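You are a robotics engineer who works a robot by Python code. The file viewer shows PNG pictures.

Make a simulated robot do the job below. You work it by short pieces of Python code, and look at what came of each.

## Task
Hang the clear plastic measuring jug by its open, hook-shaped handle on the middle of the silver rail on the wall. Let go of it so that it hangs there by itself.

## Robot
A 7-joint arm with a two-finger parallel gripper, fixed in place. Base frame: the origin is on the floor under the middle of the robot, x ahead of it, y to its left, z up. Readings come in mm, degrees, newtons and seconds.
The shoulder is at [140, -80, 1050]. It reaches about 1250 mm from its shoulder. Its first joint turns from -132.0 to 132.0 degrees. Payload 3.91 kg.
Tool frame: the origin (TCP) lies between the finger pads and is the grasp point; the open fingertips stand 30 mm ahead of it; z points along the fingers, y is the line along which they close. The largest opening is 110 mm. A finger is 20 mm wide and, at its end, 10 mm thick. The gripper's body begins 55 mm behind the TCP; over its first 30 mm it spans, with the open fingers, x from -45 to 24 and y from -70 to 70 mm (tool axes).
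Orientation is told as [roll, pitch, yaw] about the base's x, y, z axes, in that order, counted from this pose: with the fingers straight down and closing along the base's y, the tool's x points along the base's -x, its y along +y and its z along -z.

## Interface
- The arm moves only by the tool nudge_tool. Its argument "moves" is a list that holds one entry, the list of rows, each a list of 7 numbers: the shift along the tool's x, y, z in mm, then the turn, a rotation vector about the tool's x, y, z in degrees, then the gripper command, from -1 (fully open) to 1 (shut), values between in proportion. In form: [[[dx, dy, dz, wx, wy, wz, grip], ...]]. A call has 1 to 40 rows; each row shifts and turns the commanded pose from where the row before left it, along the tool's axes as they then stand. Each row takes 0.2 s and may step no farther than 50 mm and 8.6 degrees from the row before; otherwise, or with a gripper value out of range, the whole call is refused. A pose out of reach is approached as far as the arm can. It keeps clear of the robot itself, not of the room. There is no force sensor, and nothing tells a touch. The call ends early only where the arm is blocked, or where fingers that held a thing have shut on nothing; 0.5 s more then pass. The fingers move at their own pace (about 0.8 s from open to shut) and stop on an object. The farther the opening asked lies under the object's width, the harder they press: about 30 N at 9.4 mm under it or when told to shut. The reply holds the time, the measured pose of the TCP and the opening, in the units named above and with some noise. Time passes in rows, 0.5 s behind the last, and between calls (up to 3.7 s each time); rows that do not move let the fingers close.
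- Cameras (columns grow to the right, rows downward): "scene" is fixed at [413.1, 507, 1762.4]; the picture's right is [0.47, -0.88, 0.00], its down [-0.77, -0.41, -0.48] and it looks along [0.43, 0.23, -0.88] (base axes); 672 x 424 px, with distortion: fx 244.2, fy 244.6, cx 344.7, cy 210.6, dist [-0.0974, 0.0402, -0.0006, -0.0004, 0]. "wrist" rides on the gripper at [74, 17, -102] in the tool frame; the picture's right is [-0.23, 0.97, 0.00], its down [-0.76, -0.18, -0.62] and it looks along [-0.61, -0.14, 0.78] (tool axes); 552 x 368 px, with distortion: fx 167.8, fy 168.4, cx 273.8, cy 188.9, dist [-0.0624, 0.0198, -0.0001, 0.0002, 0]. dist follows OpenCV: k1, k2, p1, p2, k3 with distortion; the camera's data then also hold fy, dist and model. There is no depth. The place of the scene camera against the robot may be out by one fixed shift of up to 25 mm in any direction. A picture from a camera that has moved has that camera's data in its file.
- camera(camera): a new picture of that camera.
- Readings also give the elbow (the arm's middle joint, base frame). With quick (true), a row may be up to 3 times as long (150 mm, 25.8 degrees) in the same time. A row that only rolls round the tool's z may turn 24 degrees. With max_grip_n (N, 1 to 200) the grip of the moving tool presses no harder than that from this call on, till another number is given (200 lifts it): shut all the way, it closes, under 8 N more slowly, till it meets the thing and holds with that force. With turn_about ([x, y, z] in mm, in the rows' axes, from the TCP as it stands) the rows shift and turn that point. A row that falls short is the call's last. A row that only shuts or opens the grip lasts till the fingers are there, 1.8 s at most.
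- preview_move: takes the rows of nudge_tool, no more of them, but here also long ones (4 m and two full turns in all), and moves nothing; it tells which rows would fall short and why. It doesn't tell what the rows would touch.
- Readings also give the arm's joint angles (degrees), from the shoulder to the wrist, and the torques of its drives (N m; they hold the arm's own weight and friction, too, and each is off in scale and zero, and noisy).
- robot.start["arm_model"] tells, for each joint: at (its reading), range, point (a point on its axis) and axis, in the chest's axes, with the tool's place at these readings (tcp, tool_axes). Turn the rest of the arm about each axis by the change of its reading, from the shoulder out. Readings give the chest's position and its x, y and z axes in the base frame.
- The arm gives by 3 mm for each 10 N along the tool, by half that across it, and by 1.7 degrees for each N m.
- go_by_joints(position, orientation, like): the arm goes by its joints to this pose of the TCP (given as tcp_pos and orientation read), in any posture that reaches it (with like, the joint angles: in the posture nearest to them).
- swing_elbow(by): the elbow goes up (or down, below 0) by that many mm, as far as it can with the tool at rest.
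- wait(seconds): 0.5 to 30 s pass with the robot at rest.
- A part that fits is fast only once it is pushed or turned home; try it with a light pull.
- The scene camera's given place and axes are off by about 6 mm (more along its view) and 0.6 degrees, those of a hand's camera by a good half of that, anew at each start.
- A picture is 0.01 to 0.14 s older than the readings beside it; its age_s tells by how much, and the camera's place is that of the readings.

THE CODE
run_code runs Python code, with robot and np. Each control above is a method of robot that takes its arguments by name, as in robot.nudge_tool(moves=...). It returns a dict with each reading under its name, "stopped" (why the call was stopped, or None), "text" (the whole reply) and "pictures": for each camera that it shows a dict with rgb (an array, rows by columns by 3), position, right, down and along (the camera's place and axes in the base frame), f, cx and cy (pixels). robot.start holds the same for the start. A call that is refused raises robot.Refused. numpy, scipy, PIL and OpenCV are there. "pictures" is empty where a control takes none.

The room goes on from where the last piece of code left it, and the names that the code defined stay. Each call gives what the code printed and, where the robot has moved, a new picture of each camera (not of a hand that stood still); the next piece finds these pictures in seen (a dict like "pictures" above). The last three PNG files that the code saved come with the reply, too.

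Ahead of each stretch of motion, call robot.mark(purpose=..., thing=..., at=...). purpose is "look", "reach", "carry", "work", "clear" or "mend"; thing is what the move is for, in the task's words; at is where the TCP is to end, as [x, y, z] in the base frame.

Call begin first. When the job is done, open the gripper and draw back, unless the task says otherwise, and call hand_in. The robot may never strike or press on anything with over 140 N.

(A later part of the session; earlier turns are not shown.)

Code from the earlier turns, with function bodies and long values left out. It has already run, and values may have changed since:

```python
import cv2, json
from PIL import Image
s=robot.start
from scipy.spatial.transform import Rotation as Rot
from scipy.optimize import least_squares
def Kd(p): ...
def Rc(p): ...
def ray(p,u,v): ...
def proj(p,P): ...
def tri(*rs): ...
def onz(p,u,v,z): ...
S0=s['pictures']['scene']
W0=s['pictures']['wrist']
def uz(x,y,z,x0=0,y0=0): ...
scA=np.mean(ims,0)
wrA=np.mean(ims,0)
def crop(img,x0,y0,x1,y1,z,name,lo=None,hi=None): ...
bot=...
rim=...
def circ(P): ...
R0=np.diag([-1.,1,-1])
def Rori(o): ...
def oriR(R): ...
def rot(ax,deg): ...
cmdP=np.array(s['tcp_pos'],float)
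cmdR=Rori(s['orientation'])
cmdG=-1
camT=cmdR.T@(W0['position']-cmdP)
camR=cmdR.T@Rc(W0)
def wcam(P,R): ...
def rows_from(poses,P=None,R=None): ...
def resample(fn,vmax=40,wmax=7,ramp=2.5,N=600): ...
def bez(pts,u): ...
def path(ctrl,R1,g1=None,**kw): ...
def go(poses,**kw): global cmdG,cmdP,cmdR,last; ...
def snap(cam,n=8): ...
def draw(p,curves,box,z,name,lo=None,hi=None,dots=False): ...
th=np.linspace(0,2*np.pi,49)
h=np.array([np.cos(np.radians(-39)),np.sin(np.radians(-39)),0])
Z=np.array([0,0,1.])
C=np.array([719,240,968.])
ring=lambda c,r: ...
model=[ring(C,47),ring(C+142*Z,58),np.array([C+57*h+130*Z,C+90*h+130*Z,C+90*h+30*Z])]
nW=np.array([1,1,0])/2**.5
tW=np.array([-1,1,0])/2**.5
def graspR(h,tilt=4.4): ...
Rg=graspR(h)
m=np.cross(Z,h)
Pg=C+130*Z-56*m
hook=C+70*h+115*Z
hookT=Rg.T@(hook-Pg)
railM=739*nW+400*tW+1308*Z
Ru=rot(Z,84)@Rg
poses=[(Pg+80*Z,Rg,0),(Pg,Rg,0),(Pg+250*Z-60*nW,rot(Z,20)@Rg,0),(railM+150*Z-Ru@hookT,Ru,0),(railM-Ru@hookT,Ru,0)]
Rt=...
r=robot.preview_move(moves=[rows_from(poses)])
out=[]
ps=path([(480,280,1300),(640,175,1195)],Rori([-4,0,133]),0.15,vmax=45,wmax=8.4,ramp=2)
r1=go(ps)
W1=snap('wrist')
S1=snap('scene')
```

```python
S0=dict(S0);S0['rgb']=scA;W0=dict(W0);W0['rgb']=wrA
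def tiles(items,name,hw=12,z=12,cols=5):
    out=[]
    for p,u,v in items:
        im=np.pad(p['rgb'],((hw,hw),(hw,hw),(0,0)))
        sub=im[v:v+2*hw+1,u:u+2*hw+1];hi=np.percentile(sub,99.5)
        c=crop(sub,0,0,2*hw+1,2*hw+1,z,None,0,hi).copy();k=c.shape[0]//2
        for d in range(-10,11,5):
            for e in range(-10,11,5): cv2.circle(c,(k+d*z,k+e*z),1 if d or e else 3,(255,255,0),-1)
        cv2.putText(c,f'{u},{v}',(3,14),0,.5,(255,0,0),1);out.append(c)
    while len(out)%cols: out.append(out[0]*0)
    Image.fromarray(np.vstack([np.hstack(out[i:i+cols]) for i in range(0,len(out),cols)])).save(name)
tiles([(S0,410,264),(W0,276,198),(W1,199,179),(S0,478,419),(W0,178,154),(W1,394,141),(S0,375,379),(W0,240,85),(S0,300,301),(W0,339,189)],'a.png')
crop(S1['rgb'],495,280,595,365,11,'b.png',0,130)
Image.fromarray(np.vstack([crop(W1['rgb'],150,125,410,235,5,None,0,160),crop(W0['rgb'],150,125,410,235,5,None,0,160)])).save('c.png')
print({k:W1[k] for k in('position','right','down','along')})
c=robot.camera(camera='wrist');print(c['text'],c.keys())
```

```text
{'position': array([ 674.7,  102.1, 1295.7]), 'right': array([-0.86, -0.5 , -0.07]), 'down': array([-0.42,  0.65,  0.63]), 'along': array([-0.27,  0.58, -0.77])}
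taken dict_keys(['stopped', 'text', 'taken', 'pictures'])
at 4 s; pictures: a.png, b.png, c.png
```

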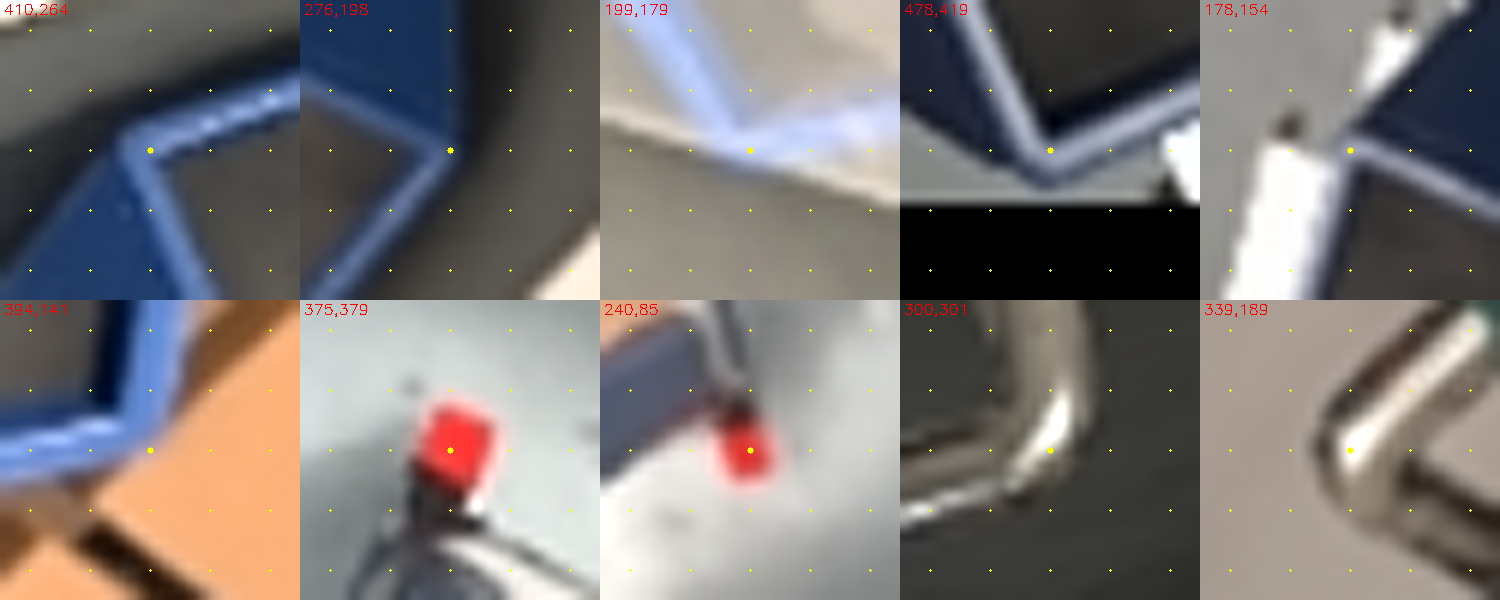

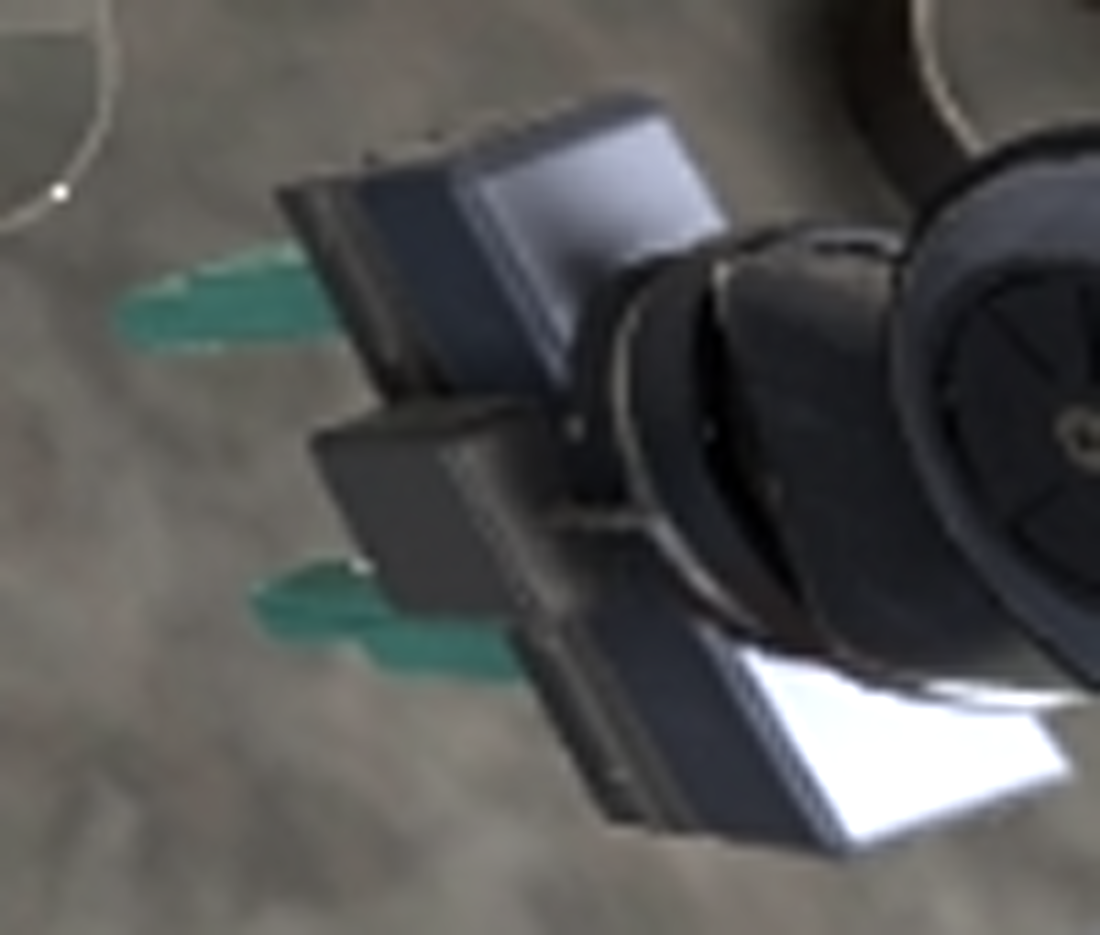

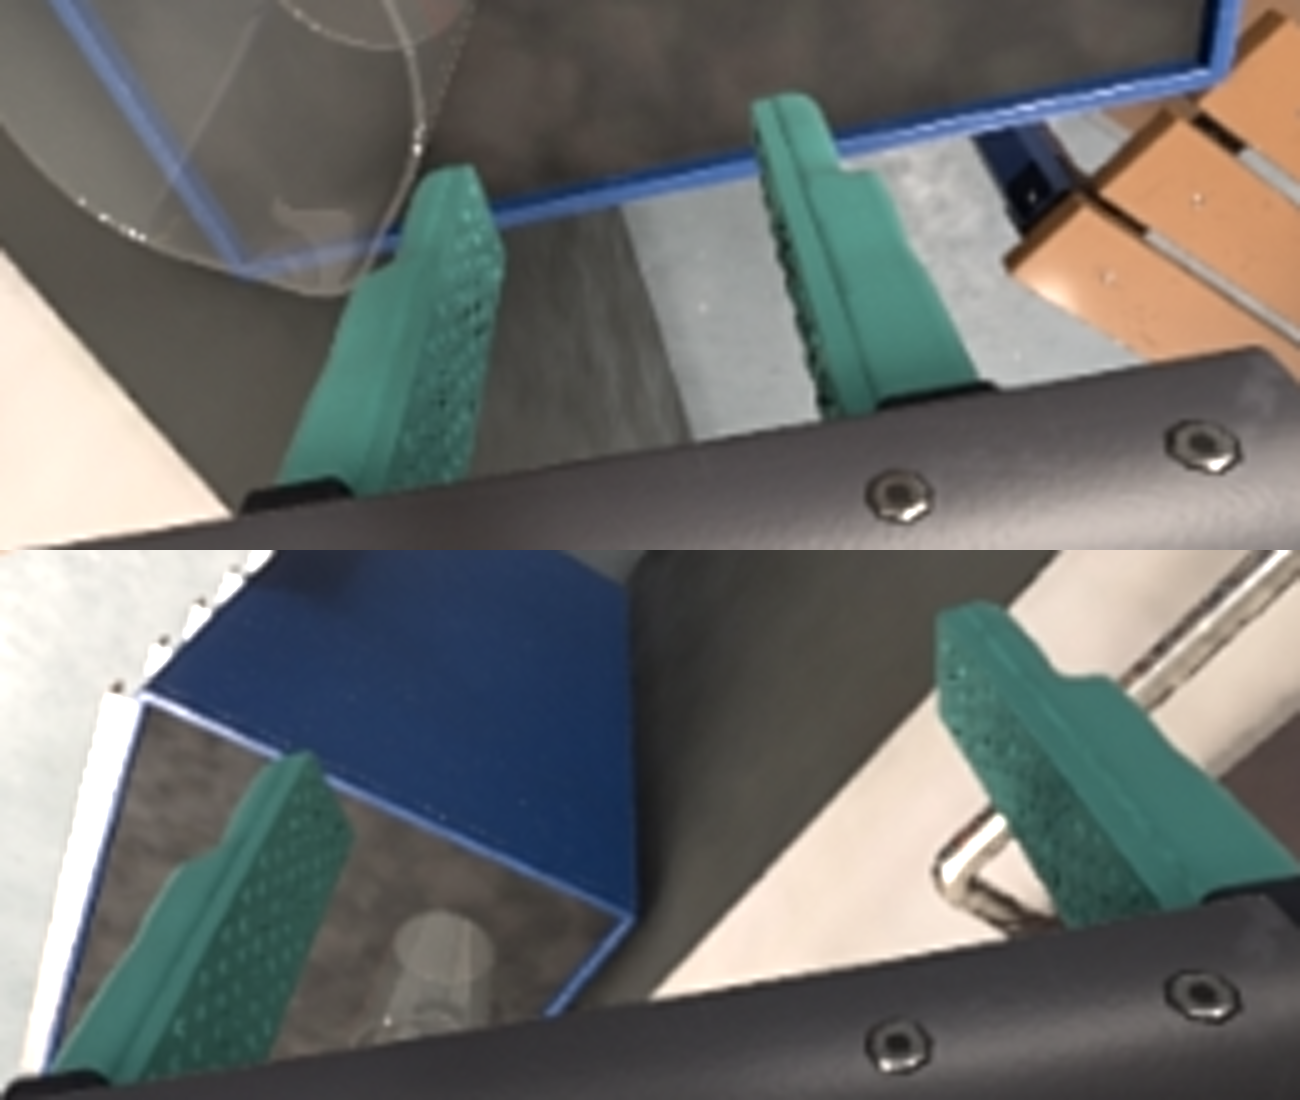

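```python
views={'S':S0,'W0':W0,'W1':W1}
pts={'tb':([724,428,963],{'S':(408.5,263.5),'W0':(275.8,198.1),'W1':(198,179)}),
 'tf':([408,115,974],{'S':(477.5,420.3),'W0':(178,153.5),'W1':(393,139.3)}),
 'red':([312,243,32],{'S':(375.5,378.7),'W0':(239.6,85.2)}),
 'rc':([433,612,1308],{'S':(299.6,300.2),'W0':(339.3,190)})}
P1=np.array(r1['tcp_pos']);R1=Rori(r1['orientation'])
known=[('S',P1+R1@[-9,-29,30],uz(113,327,11,495,280)),('S',P1+R1@[-9,29,30],uz(250,610,11,495,280))]
Wt=wcam(np.zeros(3),np.eye(3));print(camT,R1.T@(W1['position']-P1))
Wt['position']=np.array([74,16.7,-102.])
fing=[((9,-24.1,30),uz(470,166,5,150,125)),((-9,-24.1,30),uz(504,250,5,150,125)),((9,24.1,30),uz(752,102,5,150,125)),
((9,-55,30),uz(308,202,5,150,125)),((-9,-55,30),uz(354,280,5,150,125)),((9,55,30),uz(937,65,5,150,125)),((-9,55,30),uz(939,160,5,150,125))]
for P,q in fing: print(proj(Wt,P)[0]-q)
cb={'S':[uz(*q,10,430,240) for q in bot],'W1':[uz(*q,6,90,40) for q in [(645,350),(665,290),(715,258),(770,250),(840,268),(900,325),(935,410),(930,490),(890,550),(820,568),(740,542),(680,485),(650,420)]],
 'W0':[uz(*q,12,200,175) for q in [(345,340),(385,282),(455,262),(540,295),(585,370),(550,425),(480,440),(400,410)]]}
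cr={'S':[uz(*q,10,430,240) for q in rim],'W1':[uz(*q,6,90,40) for q in [(304,470),(325,385),(385,325),(462,299),(540,300),(620,324),(692,361),(752,415),(815,495),(850,570),(320,566),(365,660),(420,720)]]}
railobs={}
def adj(p,dp,dr):
    q=dict(p);M=Rc(p);q['position']=p['position']+M@dp;M=M@Rot.from_rotvec(np.radians(dr)).as_matrix()
    q.update(right=M[:,0],down=M[:,1],along=M[:,2]);return q
def unpack(x):
    cams={'S':adj(views['S'],x[0:3],x[3:6])};i=18
    for k in views:
        if k=='S':continue
        cams[k]=adj(views[k],x[6:9]+x[i:i+3],x[9:12]+x[i+3:i+6]);i+=6
    Ps={k:x[i+3*j:i+3*j+3] for j,k in enumerate(pts)}
    return cams,Ps,x[12:18],i
def res(x):
    cams,Ps,J,i=unpack(x)
    r=[x[0:3]/14,x[3:6]/.5,x[6:9]/3,x[9:12]/.3,(x[18:i].reshape(-1,6)/[.7,.7,.7,.1,.1,.1]).ravel()]
    for k,(g,ob) in pts.items():
        for v,q in ob.items(): r.append((proj(cams[v],Ps[k])[0]-q)/.5)
    r.append([(Ps['tb'][2]-Ps['tf'][2])/1])
    for v,P,q in known: r.append((proj(cams[v],P)[0]-q)/.7)
    w=adj(Wt,x[6:9],x[9:12])
    for P,q in fing: r.append((proj(w,P)[0]-q)/1.2)
    for obs,z,rad in((cb,J[2],J[3]),(cr,J[4],J[5])):
        for v,qs in obs.items():
            P=np.array([onz(cams[v],*q,z) for q in qs]);sg=np.linalg.norm(P[0]-cams[v]['position'])/cams[v]['f']*.6
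            r.append((np.linalg.norm(P[:,:2]-J[:2],axis=1)-rad)/sg)
    return np.concatenate(r)
def solve():
    x0=np.r_[np.zeros(12),[730,240,968,47,1110,58],np.zeros(6*(len(views)-1)),np.concatenate([v[0] for v in pts.values()])]
    o=least_squares(res,x0,loss='soft_l1',f_scale=2);print('cost',o.cost,len(o.fun),np.abs(o.fun).max());print(o.x[:18]);print('sd',np.sqrt(np.diag(np.linalg.inv(o.jac.T@o.jac)))[:18]);return o.x
X=solve();cams,Ps,J,_=unpack(X);print(Ps)
print('spout',tri(ray(cams['S'],*uz(330,503,10,430,240)),ray(cams['W1'],*uz(765,860,6,90,40))))
for q in [(765,860),(355,335),(462,298),(270,190),(365,140)]:
    P=onz(cams['W1'],*uz(*q,6,90,40),J[4]-(0 if q[0]==765 else 6));d=P[:2]-J[:2];print(q,P,np.linalg.norm(d),np.degrees(np.arctan2(d[1],d[0])))
crop(W1['rgb'],120,30,220,110,12,'a.png',25,120);
```

```text
[  73.63   15.17 -102.1 ] [  74.06   18.31 -101.8 ]
[1.93 2.45]
[1.3  2.03]
[-0.46  3.75]
[2.53 2.23]
[1.34 2.04]
[-0.56  3.55]
[-0.83  3.36]
cost 13.375940532226544 124 1.671467706917638
[  -1.21  -14.69    2.17   -0.04    0.12   -0.05    0.11    0.84    1.9
   -0.5     0.14    0.26  736.32  240.82  960.72   48.27 1102.91   58.98]
sd [3.71 3.95 3.64 0.25 0.3  0.32 0.61 0.66 1.13 0.18 0.14 0.21 1.03 0.99
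 2.73 0.43 1.61 0.43]
{'tb': array([735.26, 431.45, 966.71]), 'tf': array([418.23, 110.76, 966.83]), 'red': array([329.67, 249.93,  53.57]), 'rc': array([ 447.06,  618.93, 1301.65])}
spout (array([ 681.9 ,  286.85, 1102.15]), [0.4, 0.4])
(765, 860) [ 682.22  286.3  1102.91] 70.68067323599271 139.94316201474376
(355, 335) [ 790.38  212.14 1096.91] 61.19658467545903 -27.943588625236554
(462, 298) [ 772.46  195.07 1096.91] 58.29767957341427 -51.68995483794835
(270, 190) [ 805.7   194.66 1096.91] 83.33788701012135 -33.63319682585978
(365, 140) [ 790.82  178.29 1096.91] 82.94363418230708 -48.91997777689752
at 4 s; pictures: a.png
```

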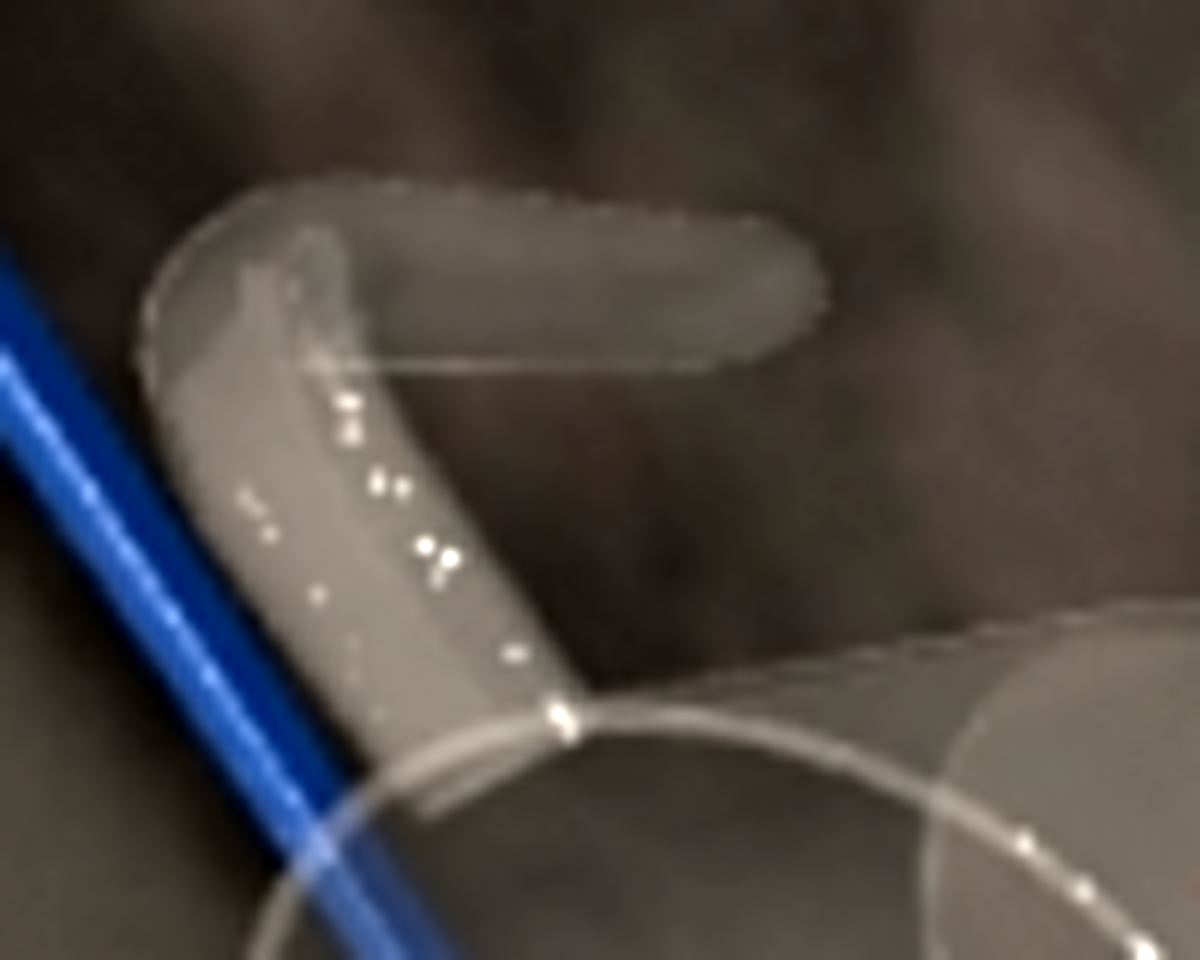

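```python
h=np.array([np.cos(np.radians(-40.3)),np.sin(np.radians(-40.3)),0]);m=np.cross(Z,h);Cr=np.array([J[0],J[1],J[4]])
def onpl(p,u,v,P0,n):
    o,d=ray(p,u,v);return o+d*((P0-o)@n)/(d@n)
for q in [(470,740),(350,560),(260,400),(250,300),(320,270),(450,275),(600,285),(750,290),(828,295)]:
    P=onpl(cams['W1'],*uz(*q,12,120,30),Cr,m)-Cr;print(q,round(P@h,1),round(P[2],1))
for off,qs in((10,[(320,362),(450,366),(600,366),(720,366)]),(-10,[(350,178),(450,187),(600,205),(760,218),(345,260),(385,370),(470,520),(570,680)])):
  for q in qs:
    P=onpl(cams['W1'],*uz(*q,12,120,30),Cr+off*m,m)-Cr;print(off,q,round(P@h,1),round(P[2],1))
P=tri(ray(cams['S'],*uz(497,422,10,430,240)),ray(cams['W1'],*uz(826,295,12,120,30)));print(P,(P[0]-Cr)@np.c_[h,m,Z])
for v,z,qs in(('S',2,[(0,797),(200,723),(400,660),(590,602)]),('W0',2.5,[(1370,5),(1130,212),(950,378)])):
    for q in qs: print(v,onz(cams[v],*uz(*q,z),1301.6)@np.c_[nW,tW,Z])
print(onz(cams['S'],*uz(300,400,9,260,220),1301.6)@np.c_[nW,tW,Z], Ps['tb']@nW)
```

```text
(470, 740) 59.1 -7.9
(350, 560) 74.3 -8.2
(260, 400) 86.5 -10.4
(250, 300) 93.7 -17.5
(320, 270) 95.8 -29.2
(450, 275) 95.4 -48.1
(600, 285) 94.5 -73.7
(750, 290) 93.7 -105.9
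(828, 295) 93.0 -125.5
10 (320, 362) 92.2 -35.8
10 (450, 366) 91.3 -55.2
10 (600, 366) 90.3 -82.3
10 (720, 366) 89.4 -108.5
-10 (350, 178) 98.8 -25.8
-10 (450, 187) 98.5 -39.8
-10 (600, 205) 97.7 -63.9
-10 (760, 218) 97.1 -96.8
-10 (345, 260) 92.8 -18.1
-10 (385, 370) 84.8 -14.1
-10 (470, 520) 73.3 -12.6
-10 (570, 680) 59.9 -12.2
(array([807.55, 186.74, 946.4 ]), [12.0, 12.0]) [  89.3     4.83 -156.51]
S [ 751.97  581.96 1301.6 ]
S [ 752.44  468.51 1301.6 ]
S [ 753.22  304.81 1301.6 ]
S [ 755.2   130.15 1301.6 ]
W0 [ 750.79  405.25 1301.6 ]
W0 [ 751.58  332.96 1301.6 ]
W0 [ 751.19  218.83 1301.6 ]
[ 824.35  119.04 1301.6 ] 824.9840096583683
at 4 s; pictures: none, as the robot has not moved
```

```python
camT=np.array([74,16.7,-102.])
def tcp_of(p):
    R=Rc(p)@camR.T;return p['position']-R@camT,R
Pm,Rm=tcp_of(W1);print(Pm,oriR(Rm),tcp_of(r1['pictures']['wrist'])[0] if r1['pictures'] else None,tcp_of(W0)[0])
cmdP,cmdR=Pm,Rm
Rg=graspR(h,4.3);Pg=Cr-9*Z-58.3*m;print(Pg)
robot.mark(purpose='reach',thing='clear plastic measuring jug',at=[float(x) for x in Pg])
ps=path([Pg-85*Rg[:,2],Pg-50*Rg[:,2],Pg],Rg,0.15,vmax=22,wmax=4,ramp=2)
for p,R,g in ps:
    print([ (round(float(np.linalg.norm((p+R@[0,y,30]-Cr)[:2])),1)) for y in(-24,24)],round((p+R@[0,0,30]-Cr)[2],1))
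r2=go(ps)
W2=snap('wrist');S2=snap('scene')
def cal(p): return adj(p,X[6:9],X[9:12])
def calS(p): return adj(p,X[0:3],X[3:6])
prof=np.array([(59,-8),(80,-8),(88,-10.5),(93.5,-17),(95.6,-28),(93.3,-118)])
model=[ring(Cr-142.2*Z,48.3),ring(Cr,59),Cr+prof[:,:1]*h+prof[:,1:]*Z]
draw(cal(W2),model,(40,0,360,240),4,'a.png',10,170)
crop(W2['rgb'],70,0,230,130,8,'b.png',20,130);
```

```text
[ 641.75  172.73 1195.28] [ -4.22  -0.05 133.07] None [ 287.17  524.17 1452.3 ]
[ 698.61  196.35 1093.91]
[85.7, 133.2] 60.8
[71.3, 119.0] 54.6
[54.6, 102.5] 42.2
[43.1, 90.9] 24.7
[36.9, 84.8] 4.1
[33.9, 81.8] -17.3
[32.5, 80.4] -33.5
[32.1, 80.0] -38.9
clock: 6.1
tcp_pos: [699.1, 198.0, 1093.9]
orientation: [-4.1, 0.1, 139.6]
finger_gap: 48.2
joint angles: [-44.7, 15.9, -21.9, 111.8, 10.1, 50.1, -122.1]
joint torques: [0.76, -29.27, -3.49, -13.0, 0.07, -0.31, 0.23]
elbow: [287.9, 40.8, 1557.0]
joints allow a turn about the tool's z of: [340.0, -50.0]
chest position: [139.1, 0.6, 1049.6]
chest axes: [[1.0, -0.0002, -0.0001], [0.0002, 1.0, 0.0], [0.0001, 0.0, 1.0]]
cmd [ 698.61  196.35 1093.91] [ -4.3   0.  139.7] stopped None
at 6 s; pictures: scene, wrist, a.png, b.png
```

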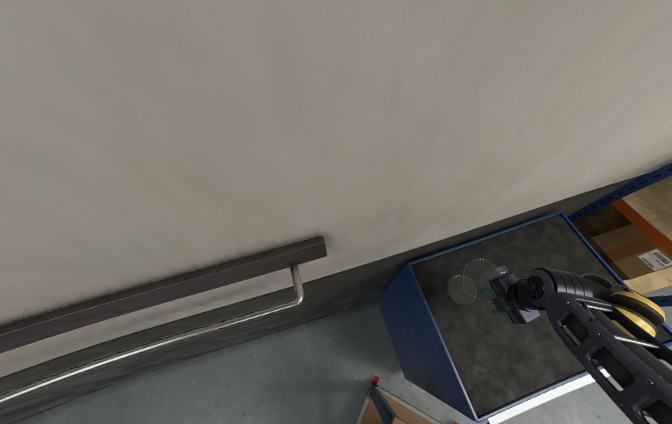

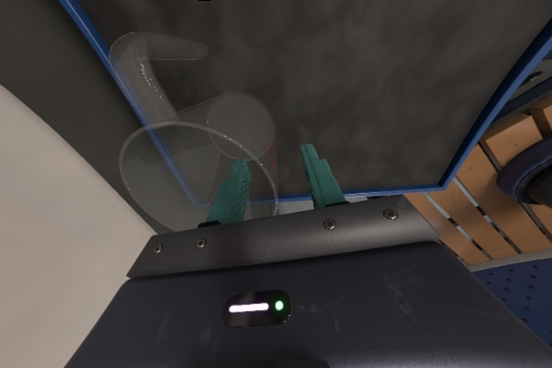

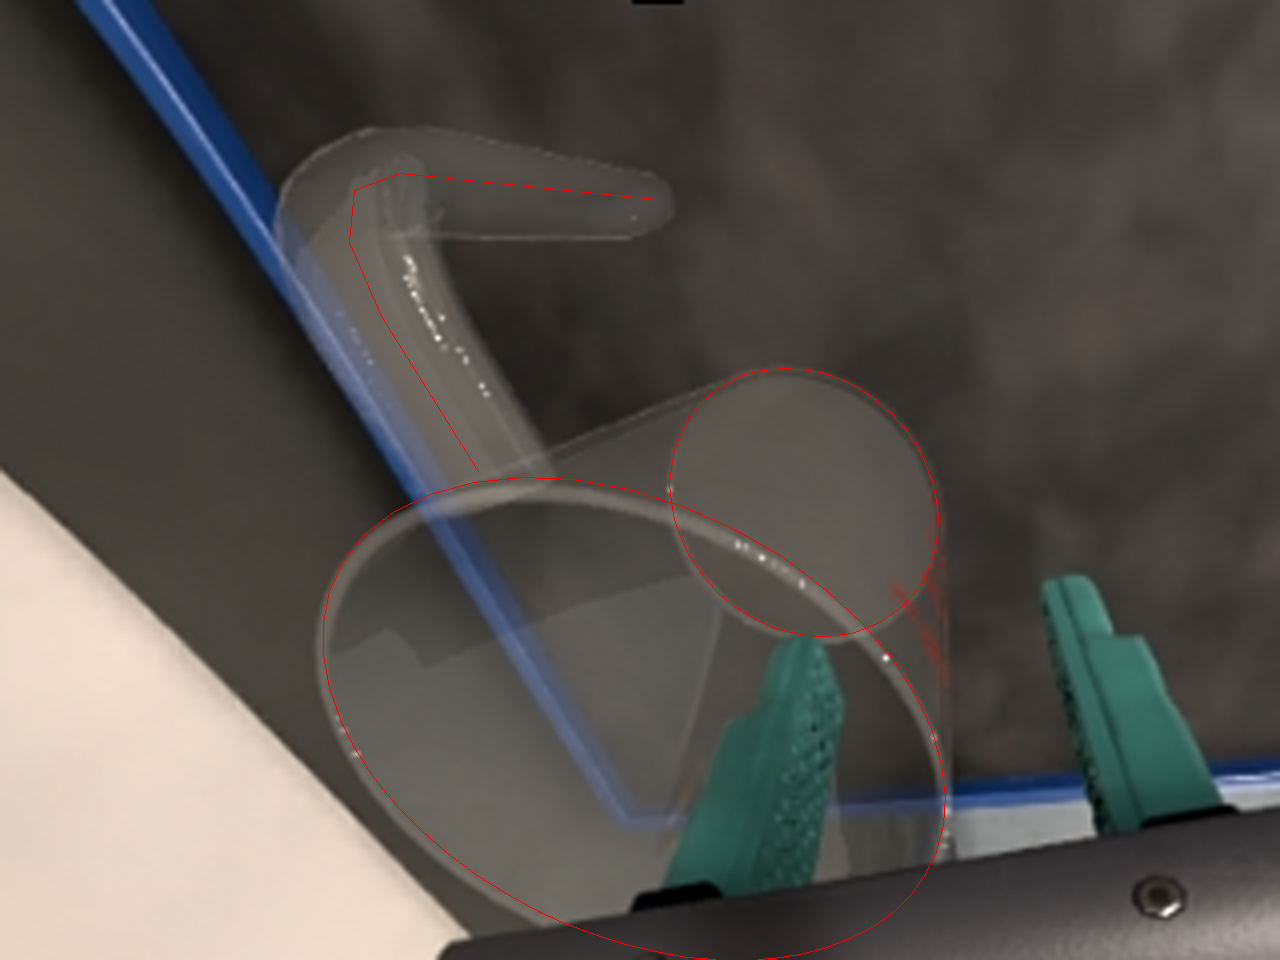

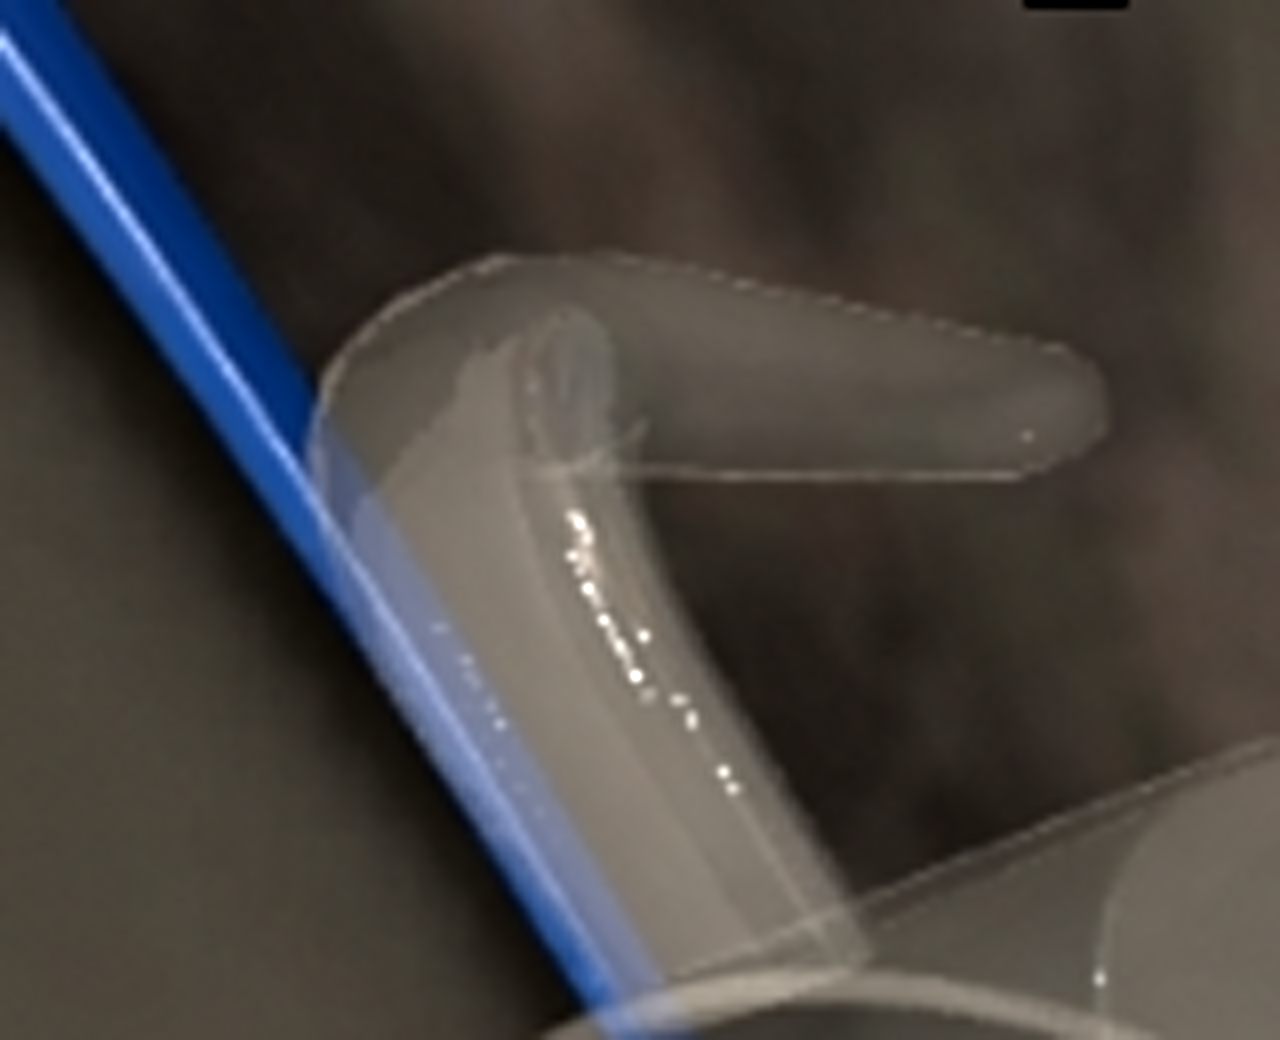

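```python
r3=go([(cmdP,cmdR,0.6),(cmdP,cmdR,1)],max_grip_n=30)
W3=snap('wrist')
draw(cal(W3),model,(40,0,360,240),4,'a.png',10,170)
tiles([(W2,196,205),(W2,445,188)],'b.png',cols=2)
```

```text
clock: 7.2
tcp_pos: [699.2, 197.9, 1093.8]
orientation: [-4.1, 0.0, 139.6]
finger_gap: 4.4
joint angles: [-44.7, 16.0, -21.9, 111.7, 10.1, 50.1, -122.1]
joint torques: [1.02, -27.27, -3.29, -13.06, 0.16, -0.16, 0.17]
elbow: [285.6, 41.1, 1557.7]
joints allow a turn about the tool's z of: [340.0, -50.0]
chest position: [139.0, 0.6, 1049.6]
chest axes: [[1.0, -0.0002, 0.0], [0.0002, 1.0, 0.0], [0.0, 0.0, 1.0]]
cmd [ 698.61  196.35 1093.91] [ -4.3   0.  139.7] stopped None
at 7 s; pictures: scene, wrist, a.png, b.png
```

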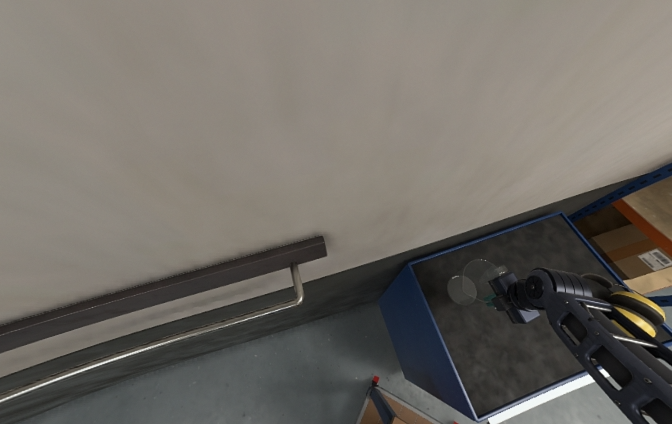

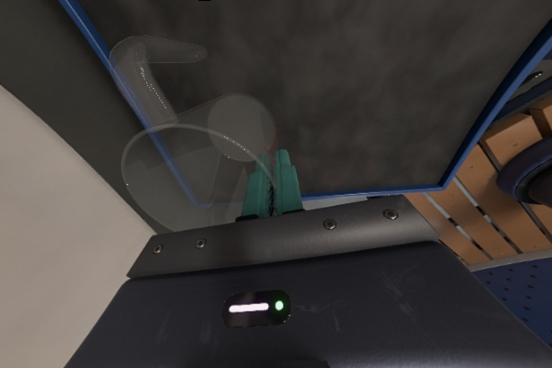

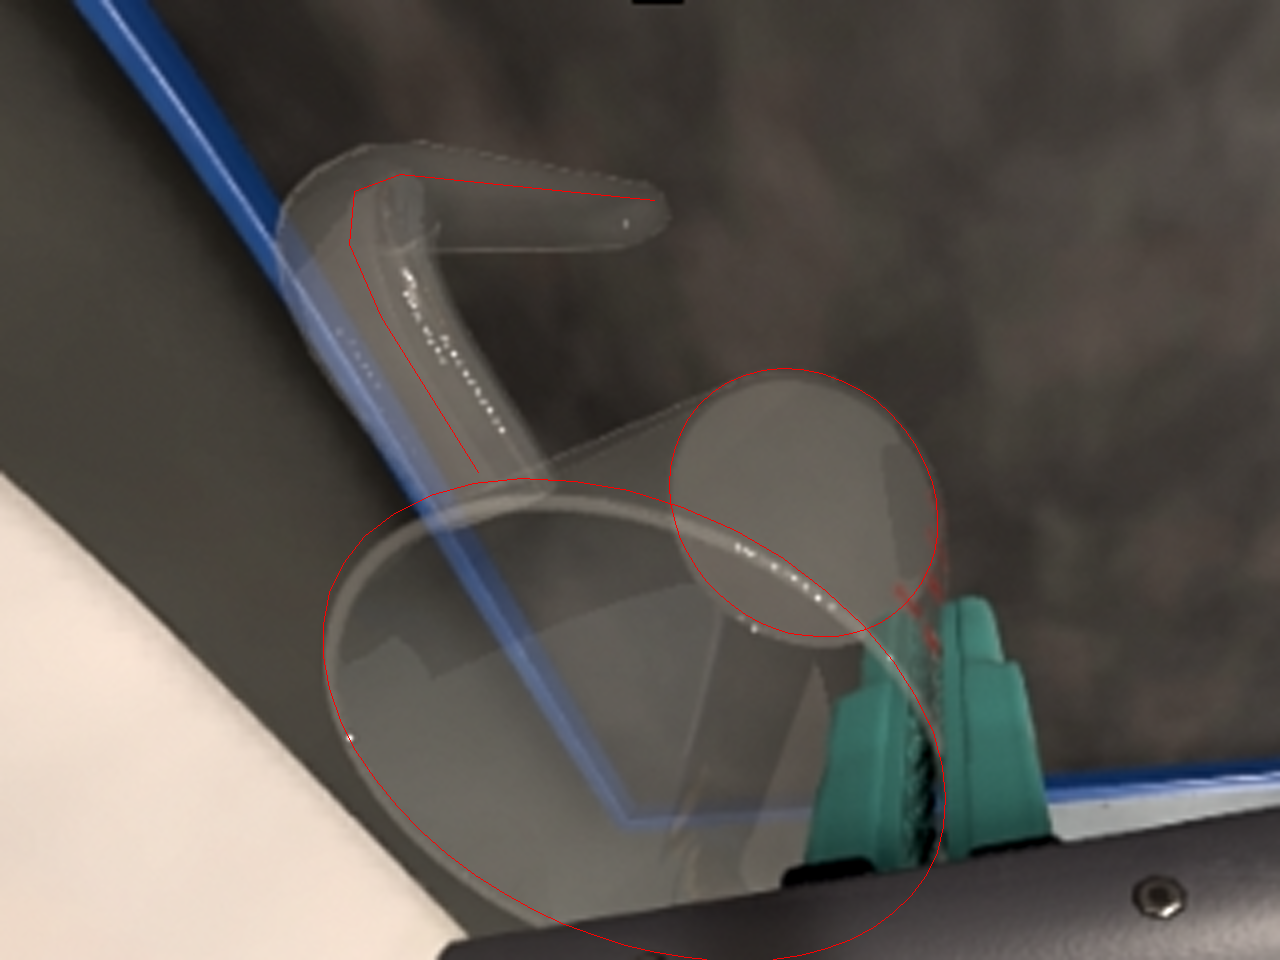

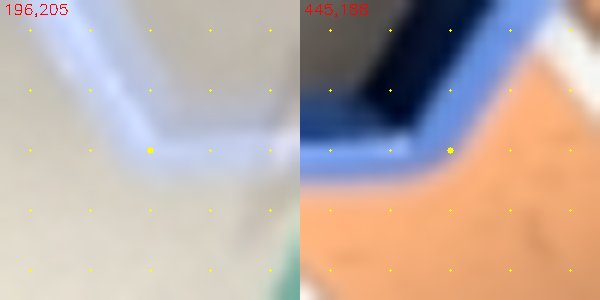

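```python
views['W2']=W2
pts['tb'][1]['W2']=(196,205.5);pts['tf'][1]['W2']=(443.3,188)
cb['W2']=[uz(*q,4,40,0) for q in [(669,490),(683,430),(725,388),(785,375),(850,390),(905,440),(936,515),(920,590),(875,630),(770,632),(720,602),(685,555)]]
cr['W2']=[uz(*q,4,40,0) for q in [(357,754),(340,724),(321,650),(340,570),(400,520),(470,497),(550,492),(640,508),(738,546),(803,583),(885,658),(932,737),(947,800),(440,852)]]
X=solve();cams,Ps,J,_=unpack(X);print(Ps)
Cr=np.array([J[0],J[1],J[4]])
P=tri(ray(cams['W2'],*uz(1110,415,8,70,0)),ray(cams['W1'],*uz(828,295,12,120,30)));print('tip',P,(P[0]-Cr)@np.c_[h,m,Z])
P=tri(ray(cams['W2'],*uz(872,955,8,70,0)),ray(cams['W1'],*uz(595,715,12,120,30)));print('root',P,(P[0]-Cr)@np.c_[h,m,Z])
for off,qs in((10,[(600,470),(800,477),(1010,478)]),(-10,[(620,252),(800,293),(1060,345),(612,370),(640,500),(700,670),(800,840),(860,930)]),(0,[(1110,415)]),(9,[(308,480),(320,390),(390,307),(430,740),(560,930)])):
  for q in qs:
    P=onpl(cams['W2'],*uz(*q,8,70,0),Cr+off*m,m)-Cr;print(off,q,round(P@h,1),round(P[2],1))
P3,R3=tcp_of(W3);print(P3,oriR(R3))
# jug frame (h,m,Z at rim centre) in tool
b3=[uz(*q,4,40,0) for q in [(669,495),(685,432),(730,391),(790,380),(850,396),(905,445),(936,520),(820,647),(754,628),(690,565)]]
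c3=[uz(*q,4,40,0) for q in [(349,738),(328,660),(350,580),(410,530),(480,506),(560,500),(650,515),(740,549),(818,597),(890,657),(440,855)]]
def fitjug(w,b3,c3,g0,R0_):
    def f(x):
        Rj=Rot.from_rotvec(np.radians([x[3],x[4],0])).as_matrix();ax=R0_@Rj[:,2];c=g0+x[:3]
        return np.r_[[np.linalg.norm(onpl(w,*q,c,ax)-c)-J[5] for q in c3],[np.linalg.norm(onpl(w,*q,c-ax*(J[4]-J[2]),ax)-c+ax*(J[4]-J[2]))-J[3] for q in b3]]
    o=least_squares(f,np.zeros(5));return o.x,o.fun.std()
print(fitjug(cal(W3),b3,c3,Cr,np.c_[h,m,Z]),fitjug(cal(W2),cb['W2'],cr['W2'],Cr,np.c_[h,m,Z]))
```

```text
cost 17.578580236042743 160 2.250624274874061
[  -2.7   -13.4     3.27   -0.      0.25   -0.16    0.28    0.41    1.74
   -0.68    0.1     0.21  735.59  241.33  963.93   48.02 1103.91   59.  ]
sd [3.6  3.89 3.48 0.24 0.29 0.29 0.57 0.6  1.09 0.15 0.13 0.18 0.72 0.84
 1.96 0.34 1.17 0.37]
{'tb': array([734.17, 431.2 , 969.56]), 'tf': array([419.02, 111.58, 969.64]), 'red': array([332.28, 248.37,  59.53]), 'rc': array([ 446.53,  618.47, 1302.52])}
tip (array([799.47, 177.01, 995.37]), [0.6, 0.6]) [  90.32   -7.74 -108.54]
root (array([ 771.01,  195.64, 1094.55]), [0.1, 0.1]) [ 56.57 -11.94  -9.36]
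10 (600, 470) 92.0 -40.0
10 (800, 477) 90.6 -68.3
10 (1010, 478) 88.8 -114.9
-10 (620, 252) 99.3 -26.1
-10 (800, 293) 98.4 -46.8
-10 (1060, 345) 96.6 -96.5
-10 (612, 370) 93.0 -18.5
-10 (640, 500) 86.1 -14.1
-10 (700, 670) 76.5 -10.6
-10 (800, 840) 65.1 -11.0
-10 (860, 930) 58.1 -12.1
0 (1110, 415) 92.8 -130.2
9 (308, 480) 91.9 -10.7
9 (320, 390) 96.5 -16.4
9 (390, 307) 101.1 -27.0
9 (430, 740) 77.5 -6.2
9 (560, 930) 64.5 -6.0
[ 697.66  197.41 1094.99] [ -4.21  -0.14 139.47]
(array([-1.69,  0.7 ,  0.28,  0.43,  0.06]), np.float64(0.3772491929188185)) (array([-0.33,  0.44,  0.09,  0.06, -0.  ]), np.float64(0.30438867584231627))
at 7 s; pictures: none, as the robot has not moved
```

```python
h=np.array([np.cos(np.radians(-39.2)),np.sin(np.radians(-39.2)),0]);m=np.cross(Z,h)
JT=R3.T@(Cr+[-1.7,.7,.3]-P3);JR=R3.T@np.c_[h,m,Z];print(JT,JR)
cmdP,cmdR=P3,R3
inner=np.array([(58,-11.5),(76,-11),(86,-14),(91,-20),(92.5,-28),(89,-110)]);outer=np.array([(59,-4),(78,-4),(90,-8),(97,-16),(99.5,-27),(96,-110)])
def jugcurves(P,R):
    cs=[ring(-140*Z,48),ring(0*Z,59)]+[np.c_[q[:,0],0*q[:,0]+y,q[:,1]] for q in [np.r_[inner,outer[::-1]]] for y in(-9,9)]
    return [P+(JT+c@JR.T)@R.T for c in cs]
Wm=np.c_[nW,tW,Z]
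def railc(t1=700,n=752,z=1302.5): return np.array([[n,t,z] for t in np.linspace(120,t1,30)]+[[n+70,t1,z]])@Wm.T
def Rjug(yaw,tilt): return rot(Z,yaw)@rot([0,1,0],-tilt)@JR.T
out=[]
for ntz,yaw,tilt in [((570,190,1400),32,18),((560,230,1410),36,22)]:
    P=Wm@ntz;R=Rjug(yaw,tilt);w=wcam(P,R);w['rgb']=W3['rgb']
    a=draw(w,jugcurves(P,R)+[railc(600),railc(750),railc(900)],(0,0,552,368),1.2,None)
    b=draw(cams['S'],jugcurves(P,R),(0,56,552,424),1.2,None)
    out.append(np.hstack([a,b]))
Image.fromarray(np.vstack(out)).save('a.png')
draw(cal(W3),jugcurves(P3,R3),(40,0,360,240),4,'b.png',10,170);print(P3@Wm)
```

```text
[ -1.49 -57.98  -4.97] [[ 1.   -0.02 -0.  ]
 [-0.02 -1.   -0.07]
 [-0.    0.07 -1.  ]]
[ 632.91 -353.73 1094.99]
at 7 s; pictures: a.png, b.png
```

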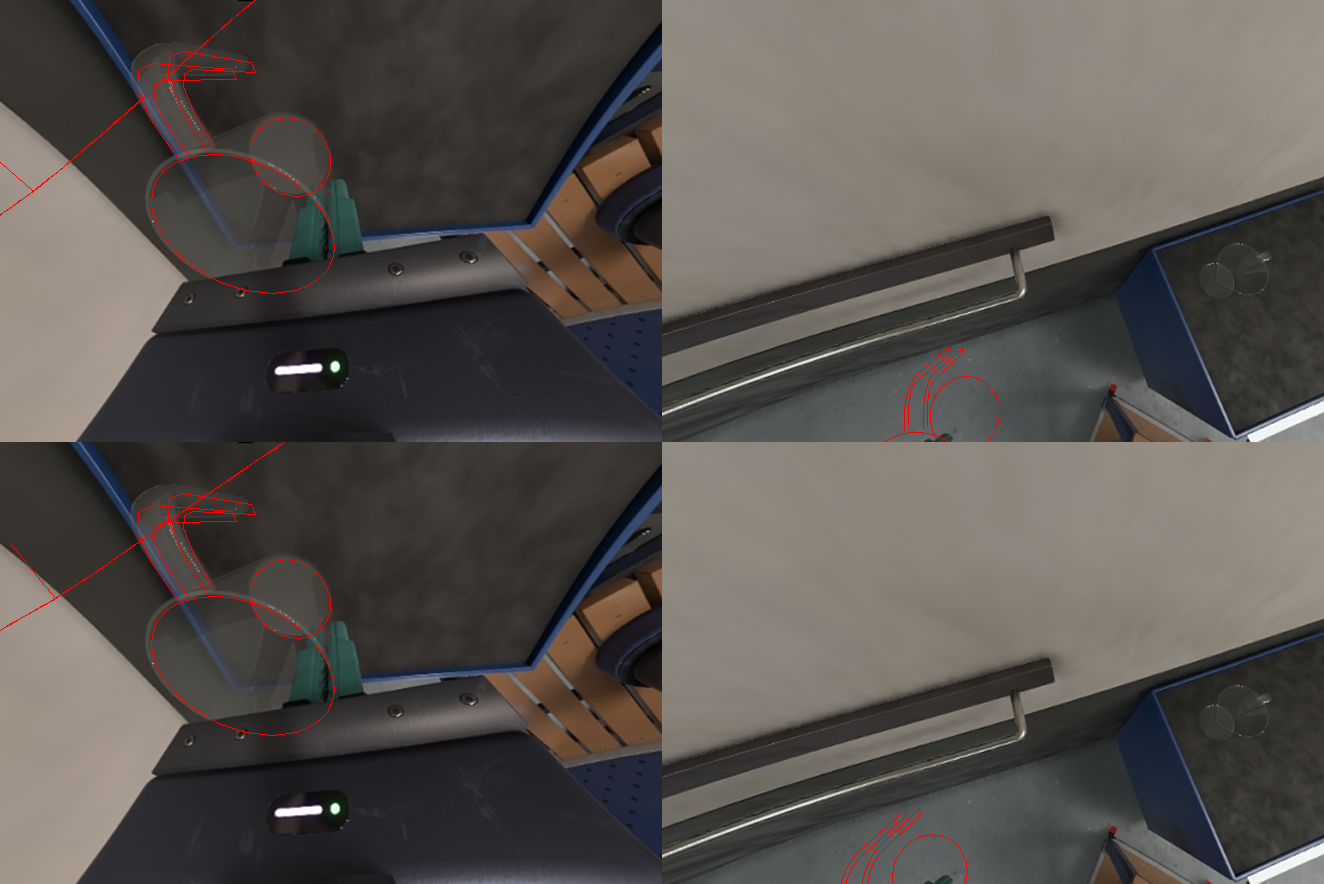

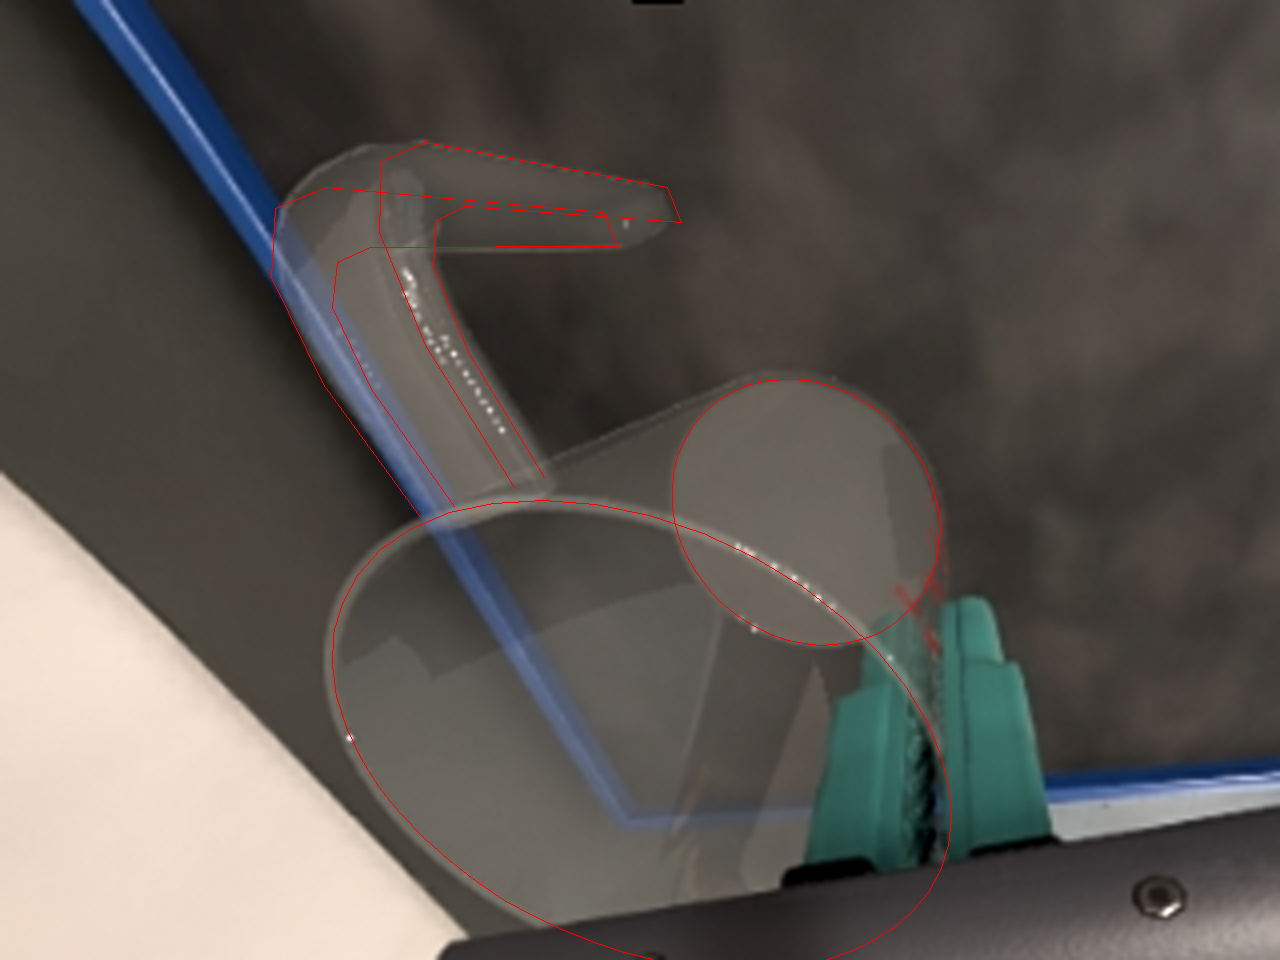

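```python
Pe=Wm@[578,190,1400];Re=Rjug(26,14)
print(proj(wcam(Pe,Re),[Wm@[752,t,1302] for t in(120,600,750,900)]))
P0,Ra=cmdP.copy(),cmdR.copy();rv=Rot.from_matrix(Ra.T@Re).as_rotvec()
ctrl=[P0,P0+170*Z,Wm@[565,-60,1375],Pe]
def fn(u):
    a=np.clip((u-.06)/.94,0,1)**1.3
    return bez(ctrl,u),Ra@Rot.from_rotvec(rv*a).as_matrix(),1
ps=resample(fn,vmax=42,wmax=7,ramp=3)
for p,R,g in ps:
    q=np.vstack(jugcurves(p,R))@Wm;print(p@Wm,'max n',q[:,0].max().round(),'min z',q[:,2].min().round())
pv=robot.preview_move(moves=[rows_from(ps)])['text'];print(pv)
assert 'every row is in reach' in pv
robot.mark(purpose='carry',thing='clear plastic measuring jug',at=[float(x) for x in Wm@[682,350,1265]])
r4=go(ps)
W4=snap('wrist');S4=snap('scene');P4,R4=tcp_of(W4);print(P4,oriR(R4))
draw(cal(W4),jugcurves(P4,R4)+[railc()],(0,0,340,260),4,'a.png')
draw(calS(S4),jugcurves(P4,R4),(150,230,350,424),5,'b.png',0,170);
```

```text
[[250.33 -64.78]
 [ 45.05 184.71]
 [ 15.68 215.75]
 [-10.04 240.18]]
[ 632.87 -353.57 1101.97] max n 749.0 min z 971.0
[ 632.31 -351.07 1122.77] max n 748.0 min z 992.0
[ 630.01 -340.59 1155.95] max n 746.0 min z 1025.0
[ 625.62 -319.54 1191.85] max n 741.0 min z 1061.0
[ 620.22 -292.12 1223.06] max n 734.0 min z 1092.0
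[ 614.4  -260.62 1250.09] max n 727.0 min z 1118.0
[ 608.52 -226.44 1273.64] max n 719.0 min z 1141.0
[ 602.79 -190.41 1294.3 ] max n 713.0 min z 1162.0
[ 597.37 -153.05 1312.56] max n 713.0 min z 1179.0
[ 592.36 -114.69 1328.73] max n 712.0 min z 1195.0
[ 587.86  -75.55 1343.09] max n 712.0 min z 1209.0
[ 583.96  -35.78 1355.8 ] max n 711.0 min z 1221.0
[ 580.74    4.51 1366.99] max n 710.0 min z 1232.0
[ 578.33   45.22 1376.75] max n 710.0 min z 1241.0
[ 576.81   86.28 1385.12] max n 710.0 min z 1249.0
[ 576.35  127.62 1392.12] max n 710.0 min z 1255.0
[ 576.89  162.24 1396.9 ] max n 710.0 min z 1259.0
[ 577.66  183.06 1399.28] max n 710.0 min z 1261.0
[ 578.  190. 1400.] max n 711.0 min z 1261.0
every row is in reach
clock: 11.6
tcp_pos: [274.0, 543.7, 1397.3]
orientation: [-4.2, 13.9, -155.2]
finger_gap: 4.4
joint angles: [-77.8, 5.5, 3.3, 88.3, -9.7, 75.2, -122.6]
joint torques: [0.49, -25.35, -1.25, -16.36, 0.07, -0.6, 0.21]
elbow: [155.6, 13.9, 1584.5]
joints allow a turn about the tool's z of: [290.0, -50.0]
chest position: [139.0, 0.6, 1049.6]
chest axes: [[1.0, -0.0002, 0.0], [0.0002, 1.0, 0.0], [0.0, 0.0, 1.0]]
cmd [ 274.36  543.06 1400.  ] [  -4.55   13.85 -155.37] stopped None
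[ 275.1   542.29 1396.46] [  -4.37   13.87 -155.37]
at 12 s; pictures: scene, wrist, a.png, b.png
```

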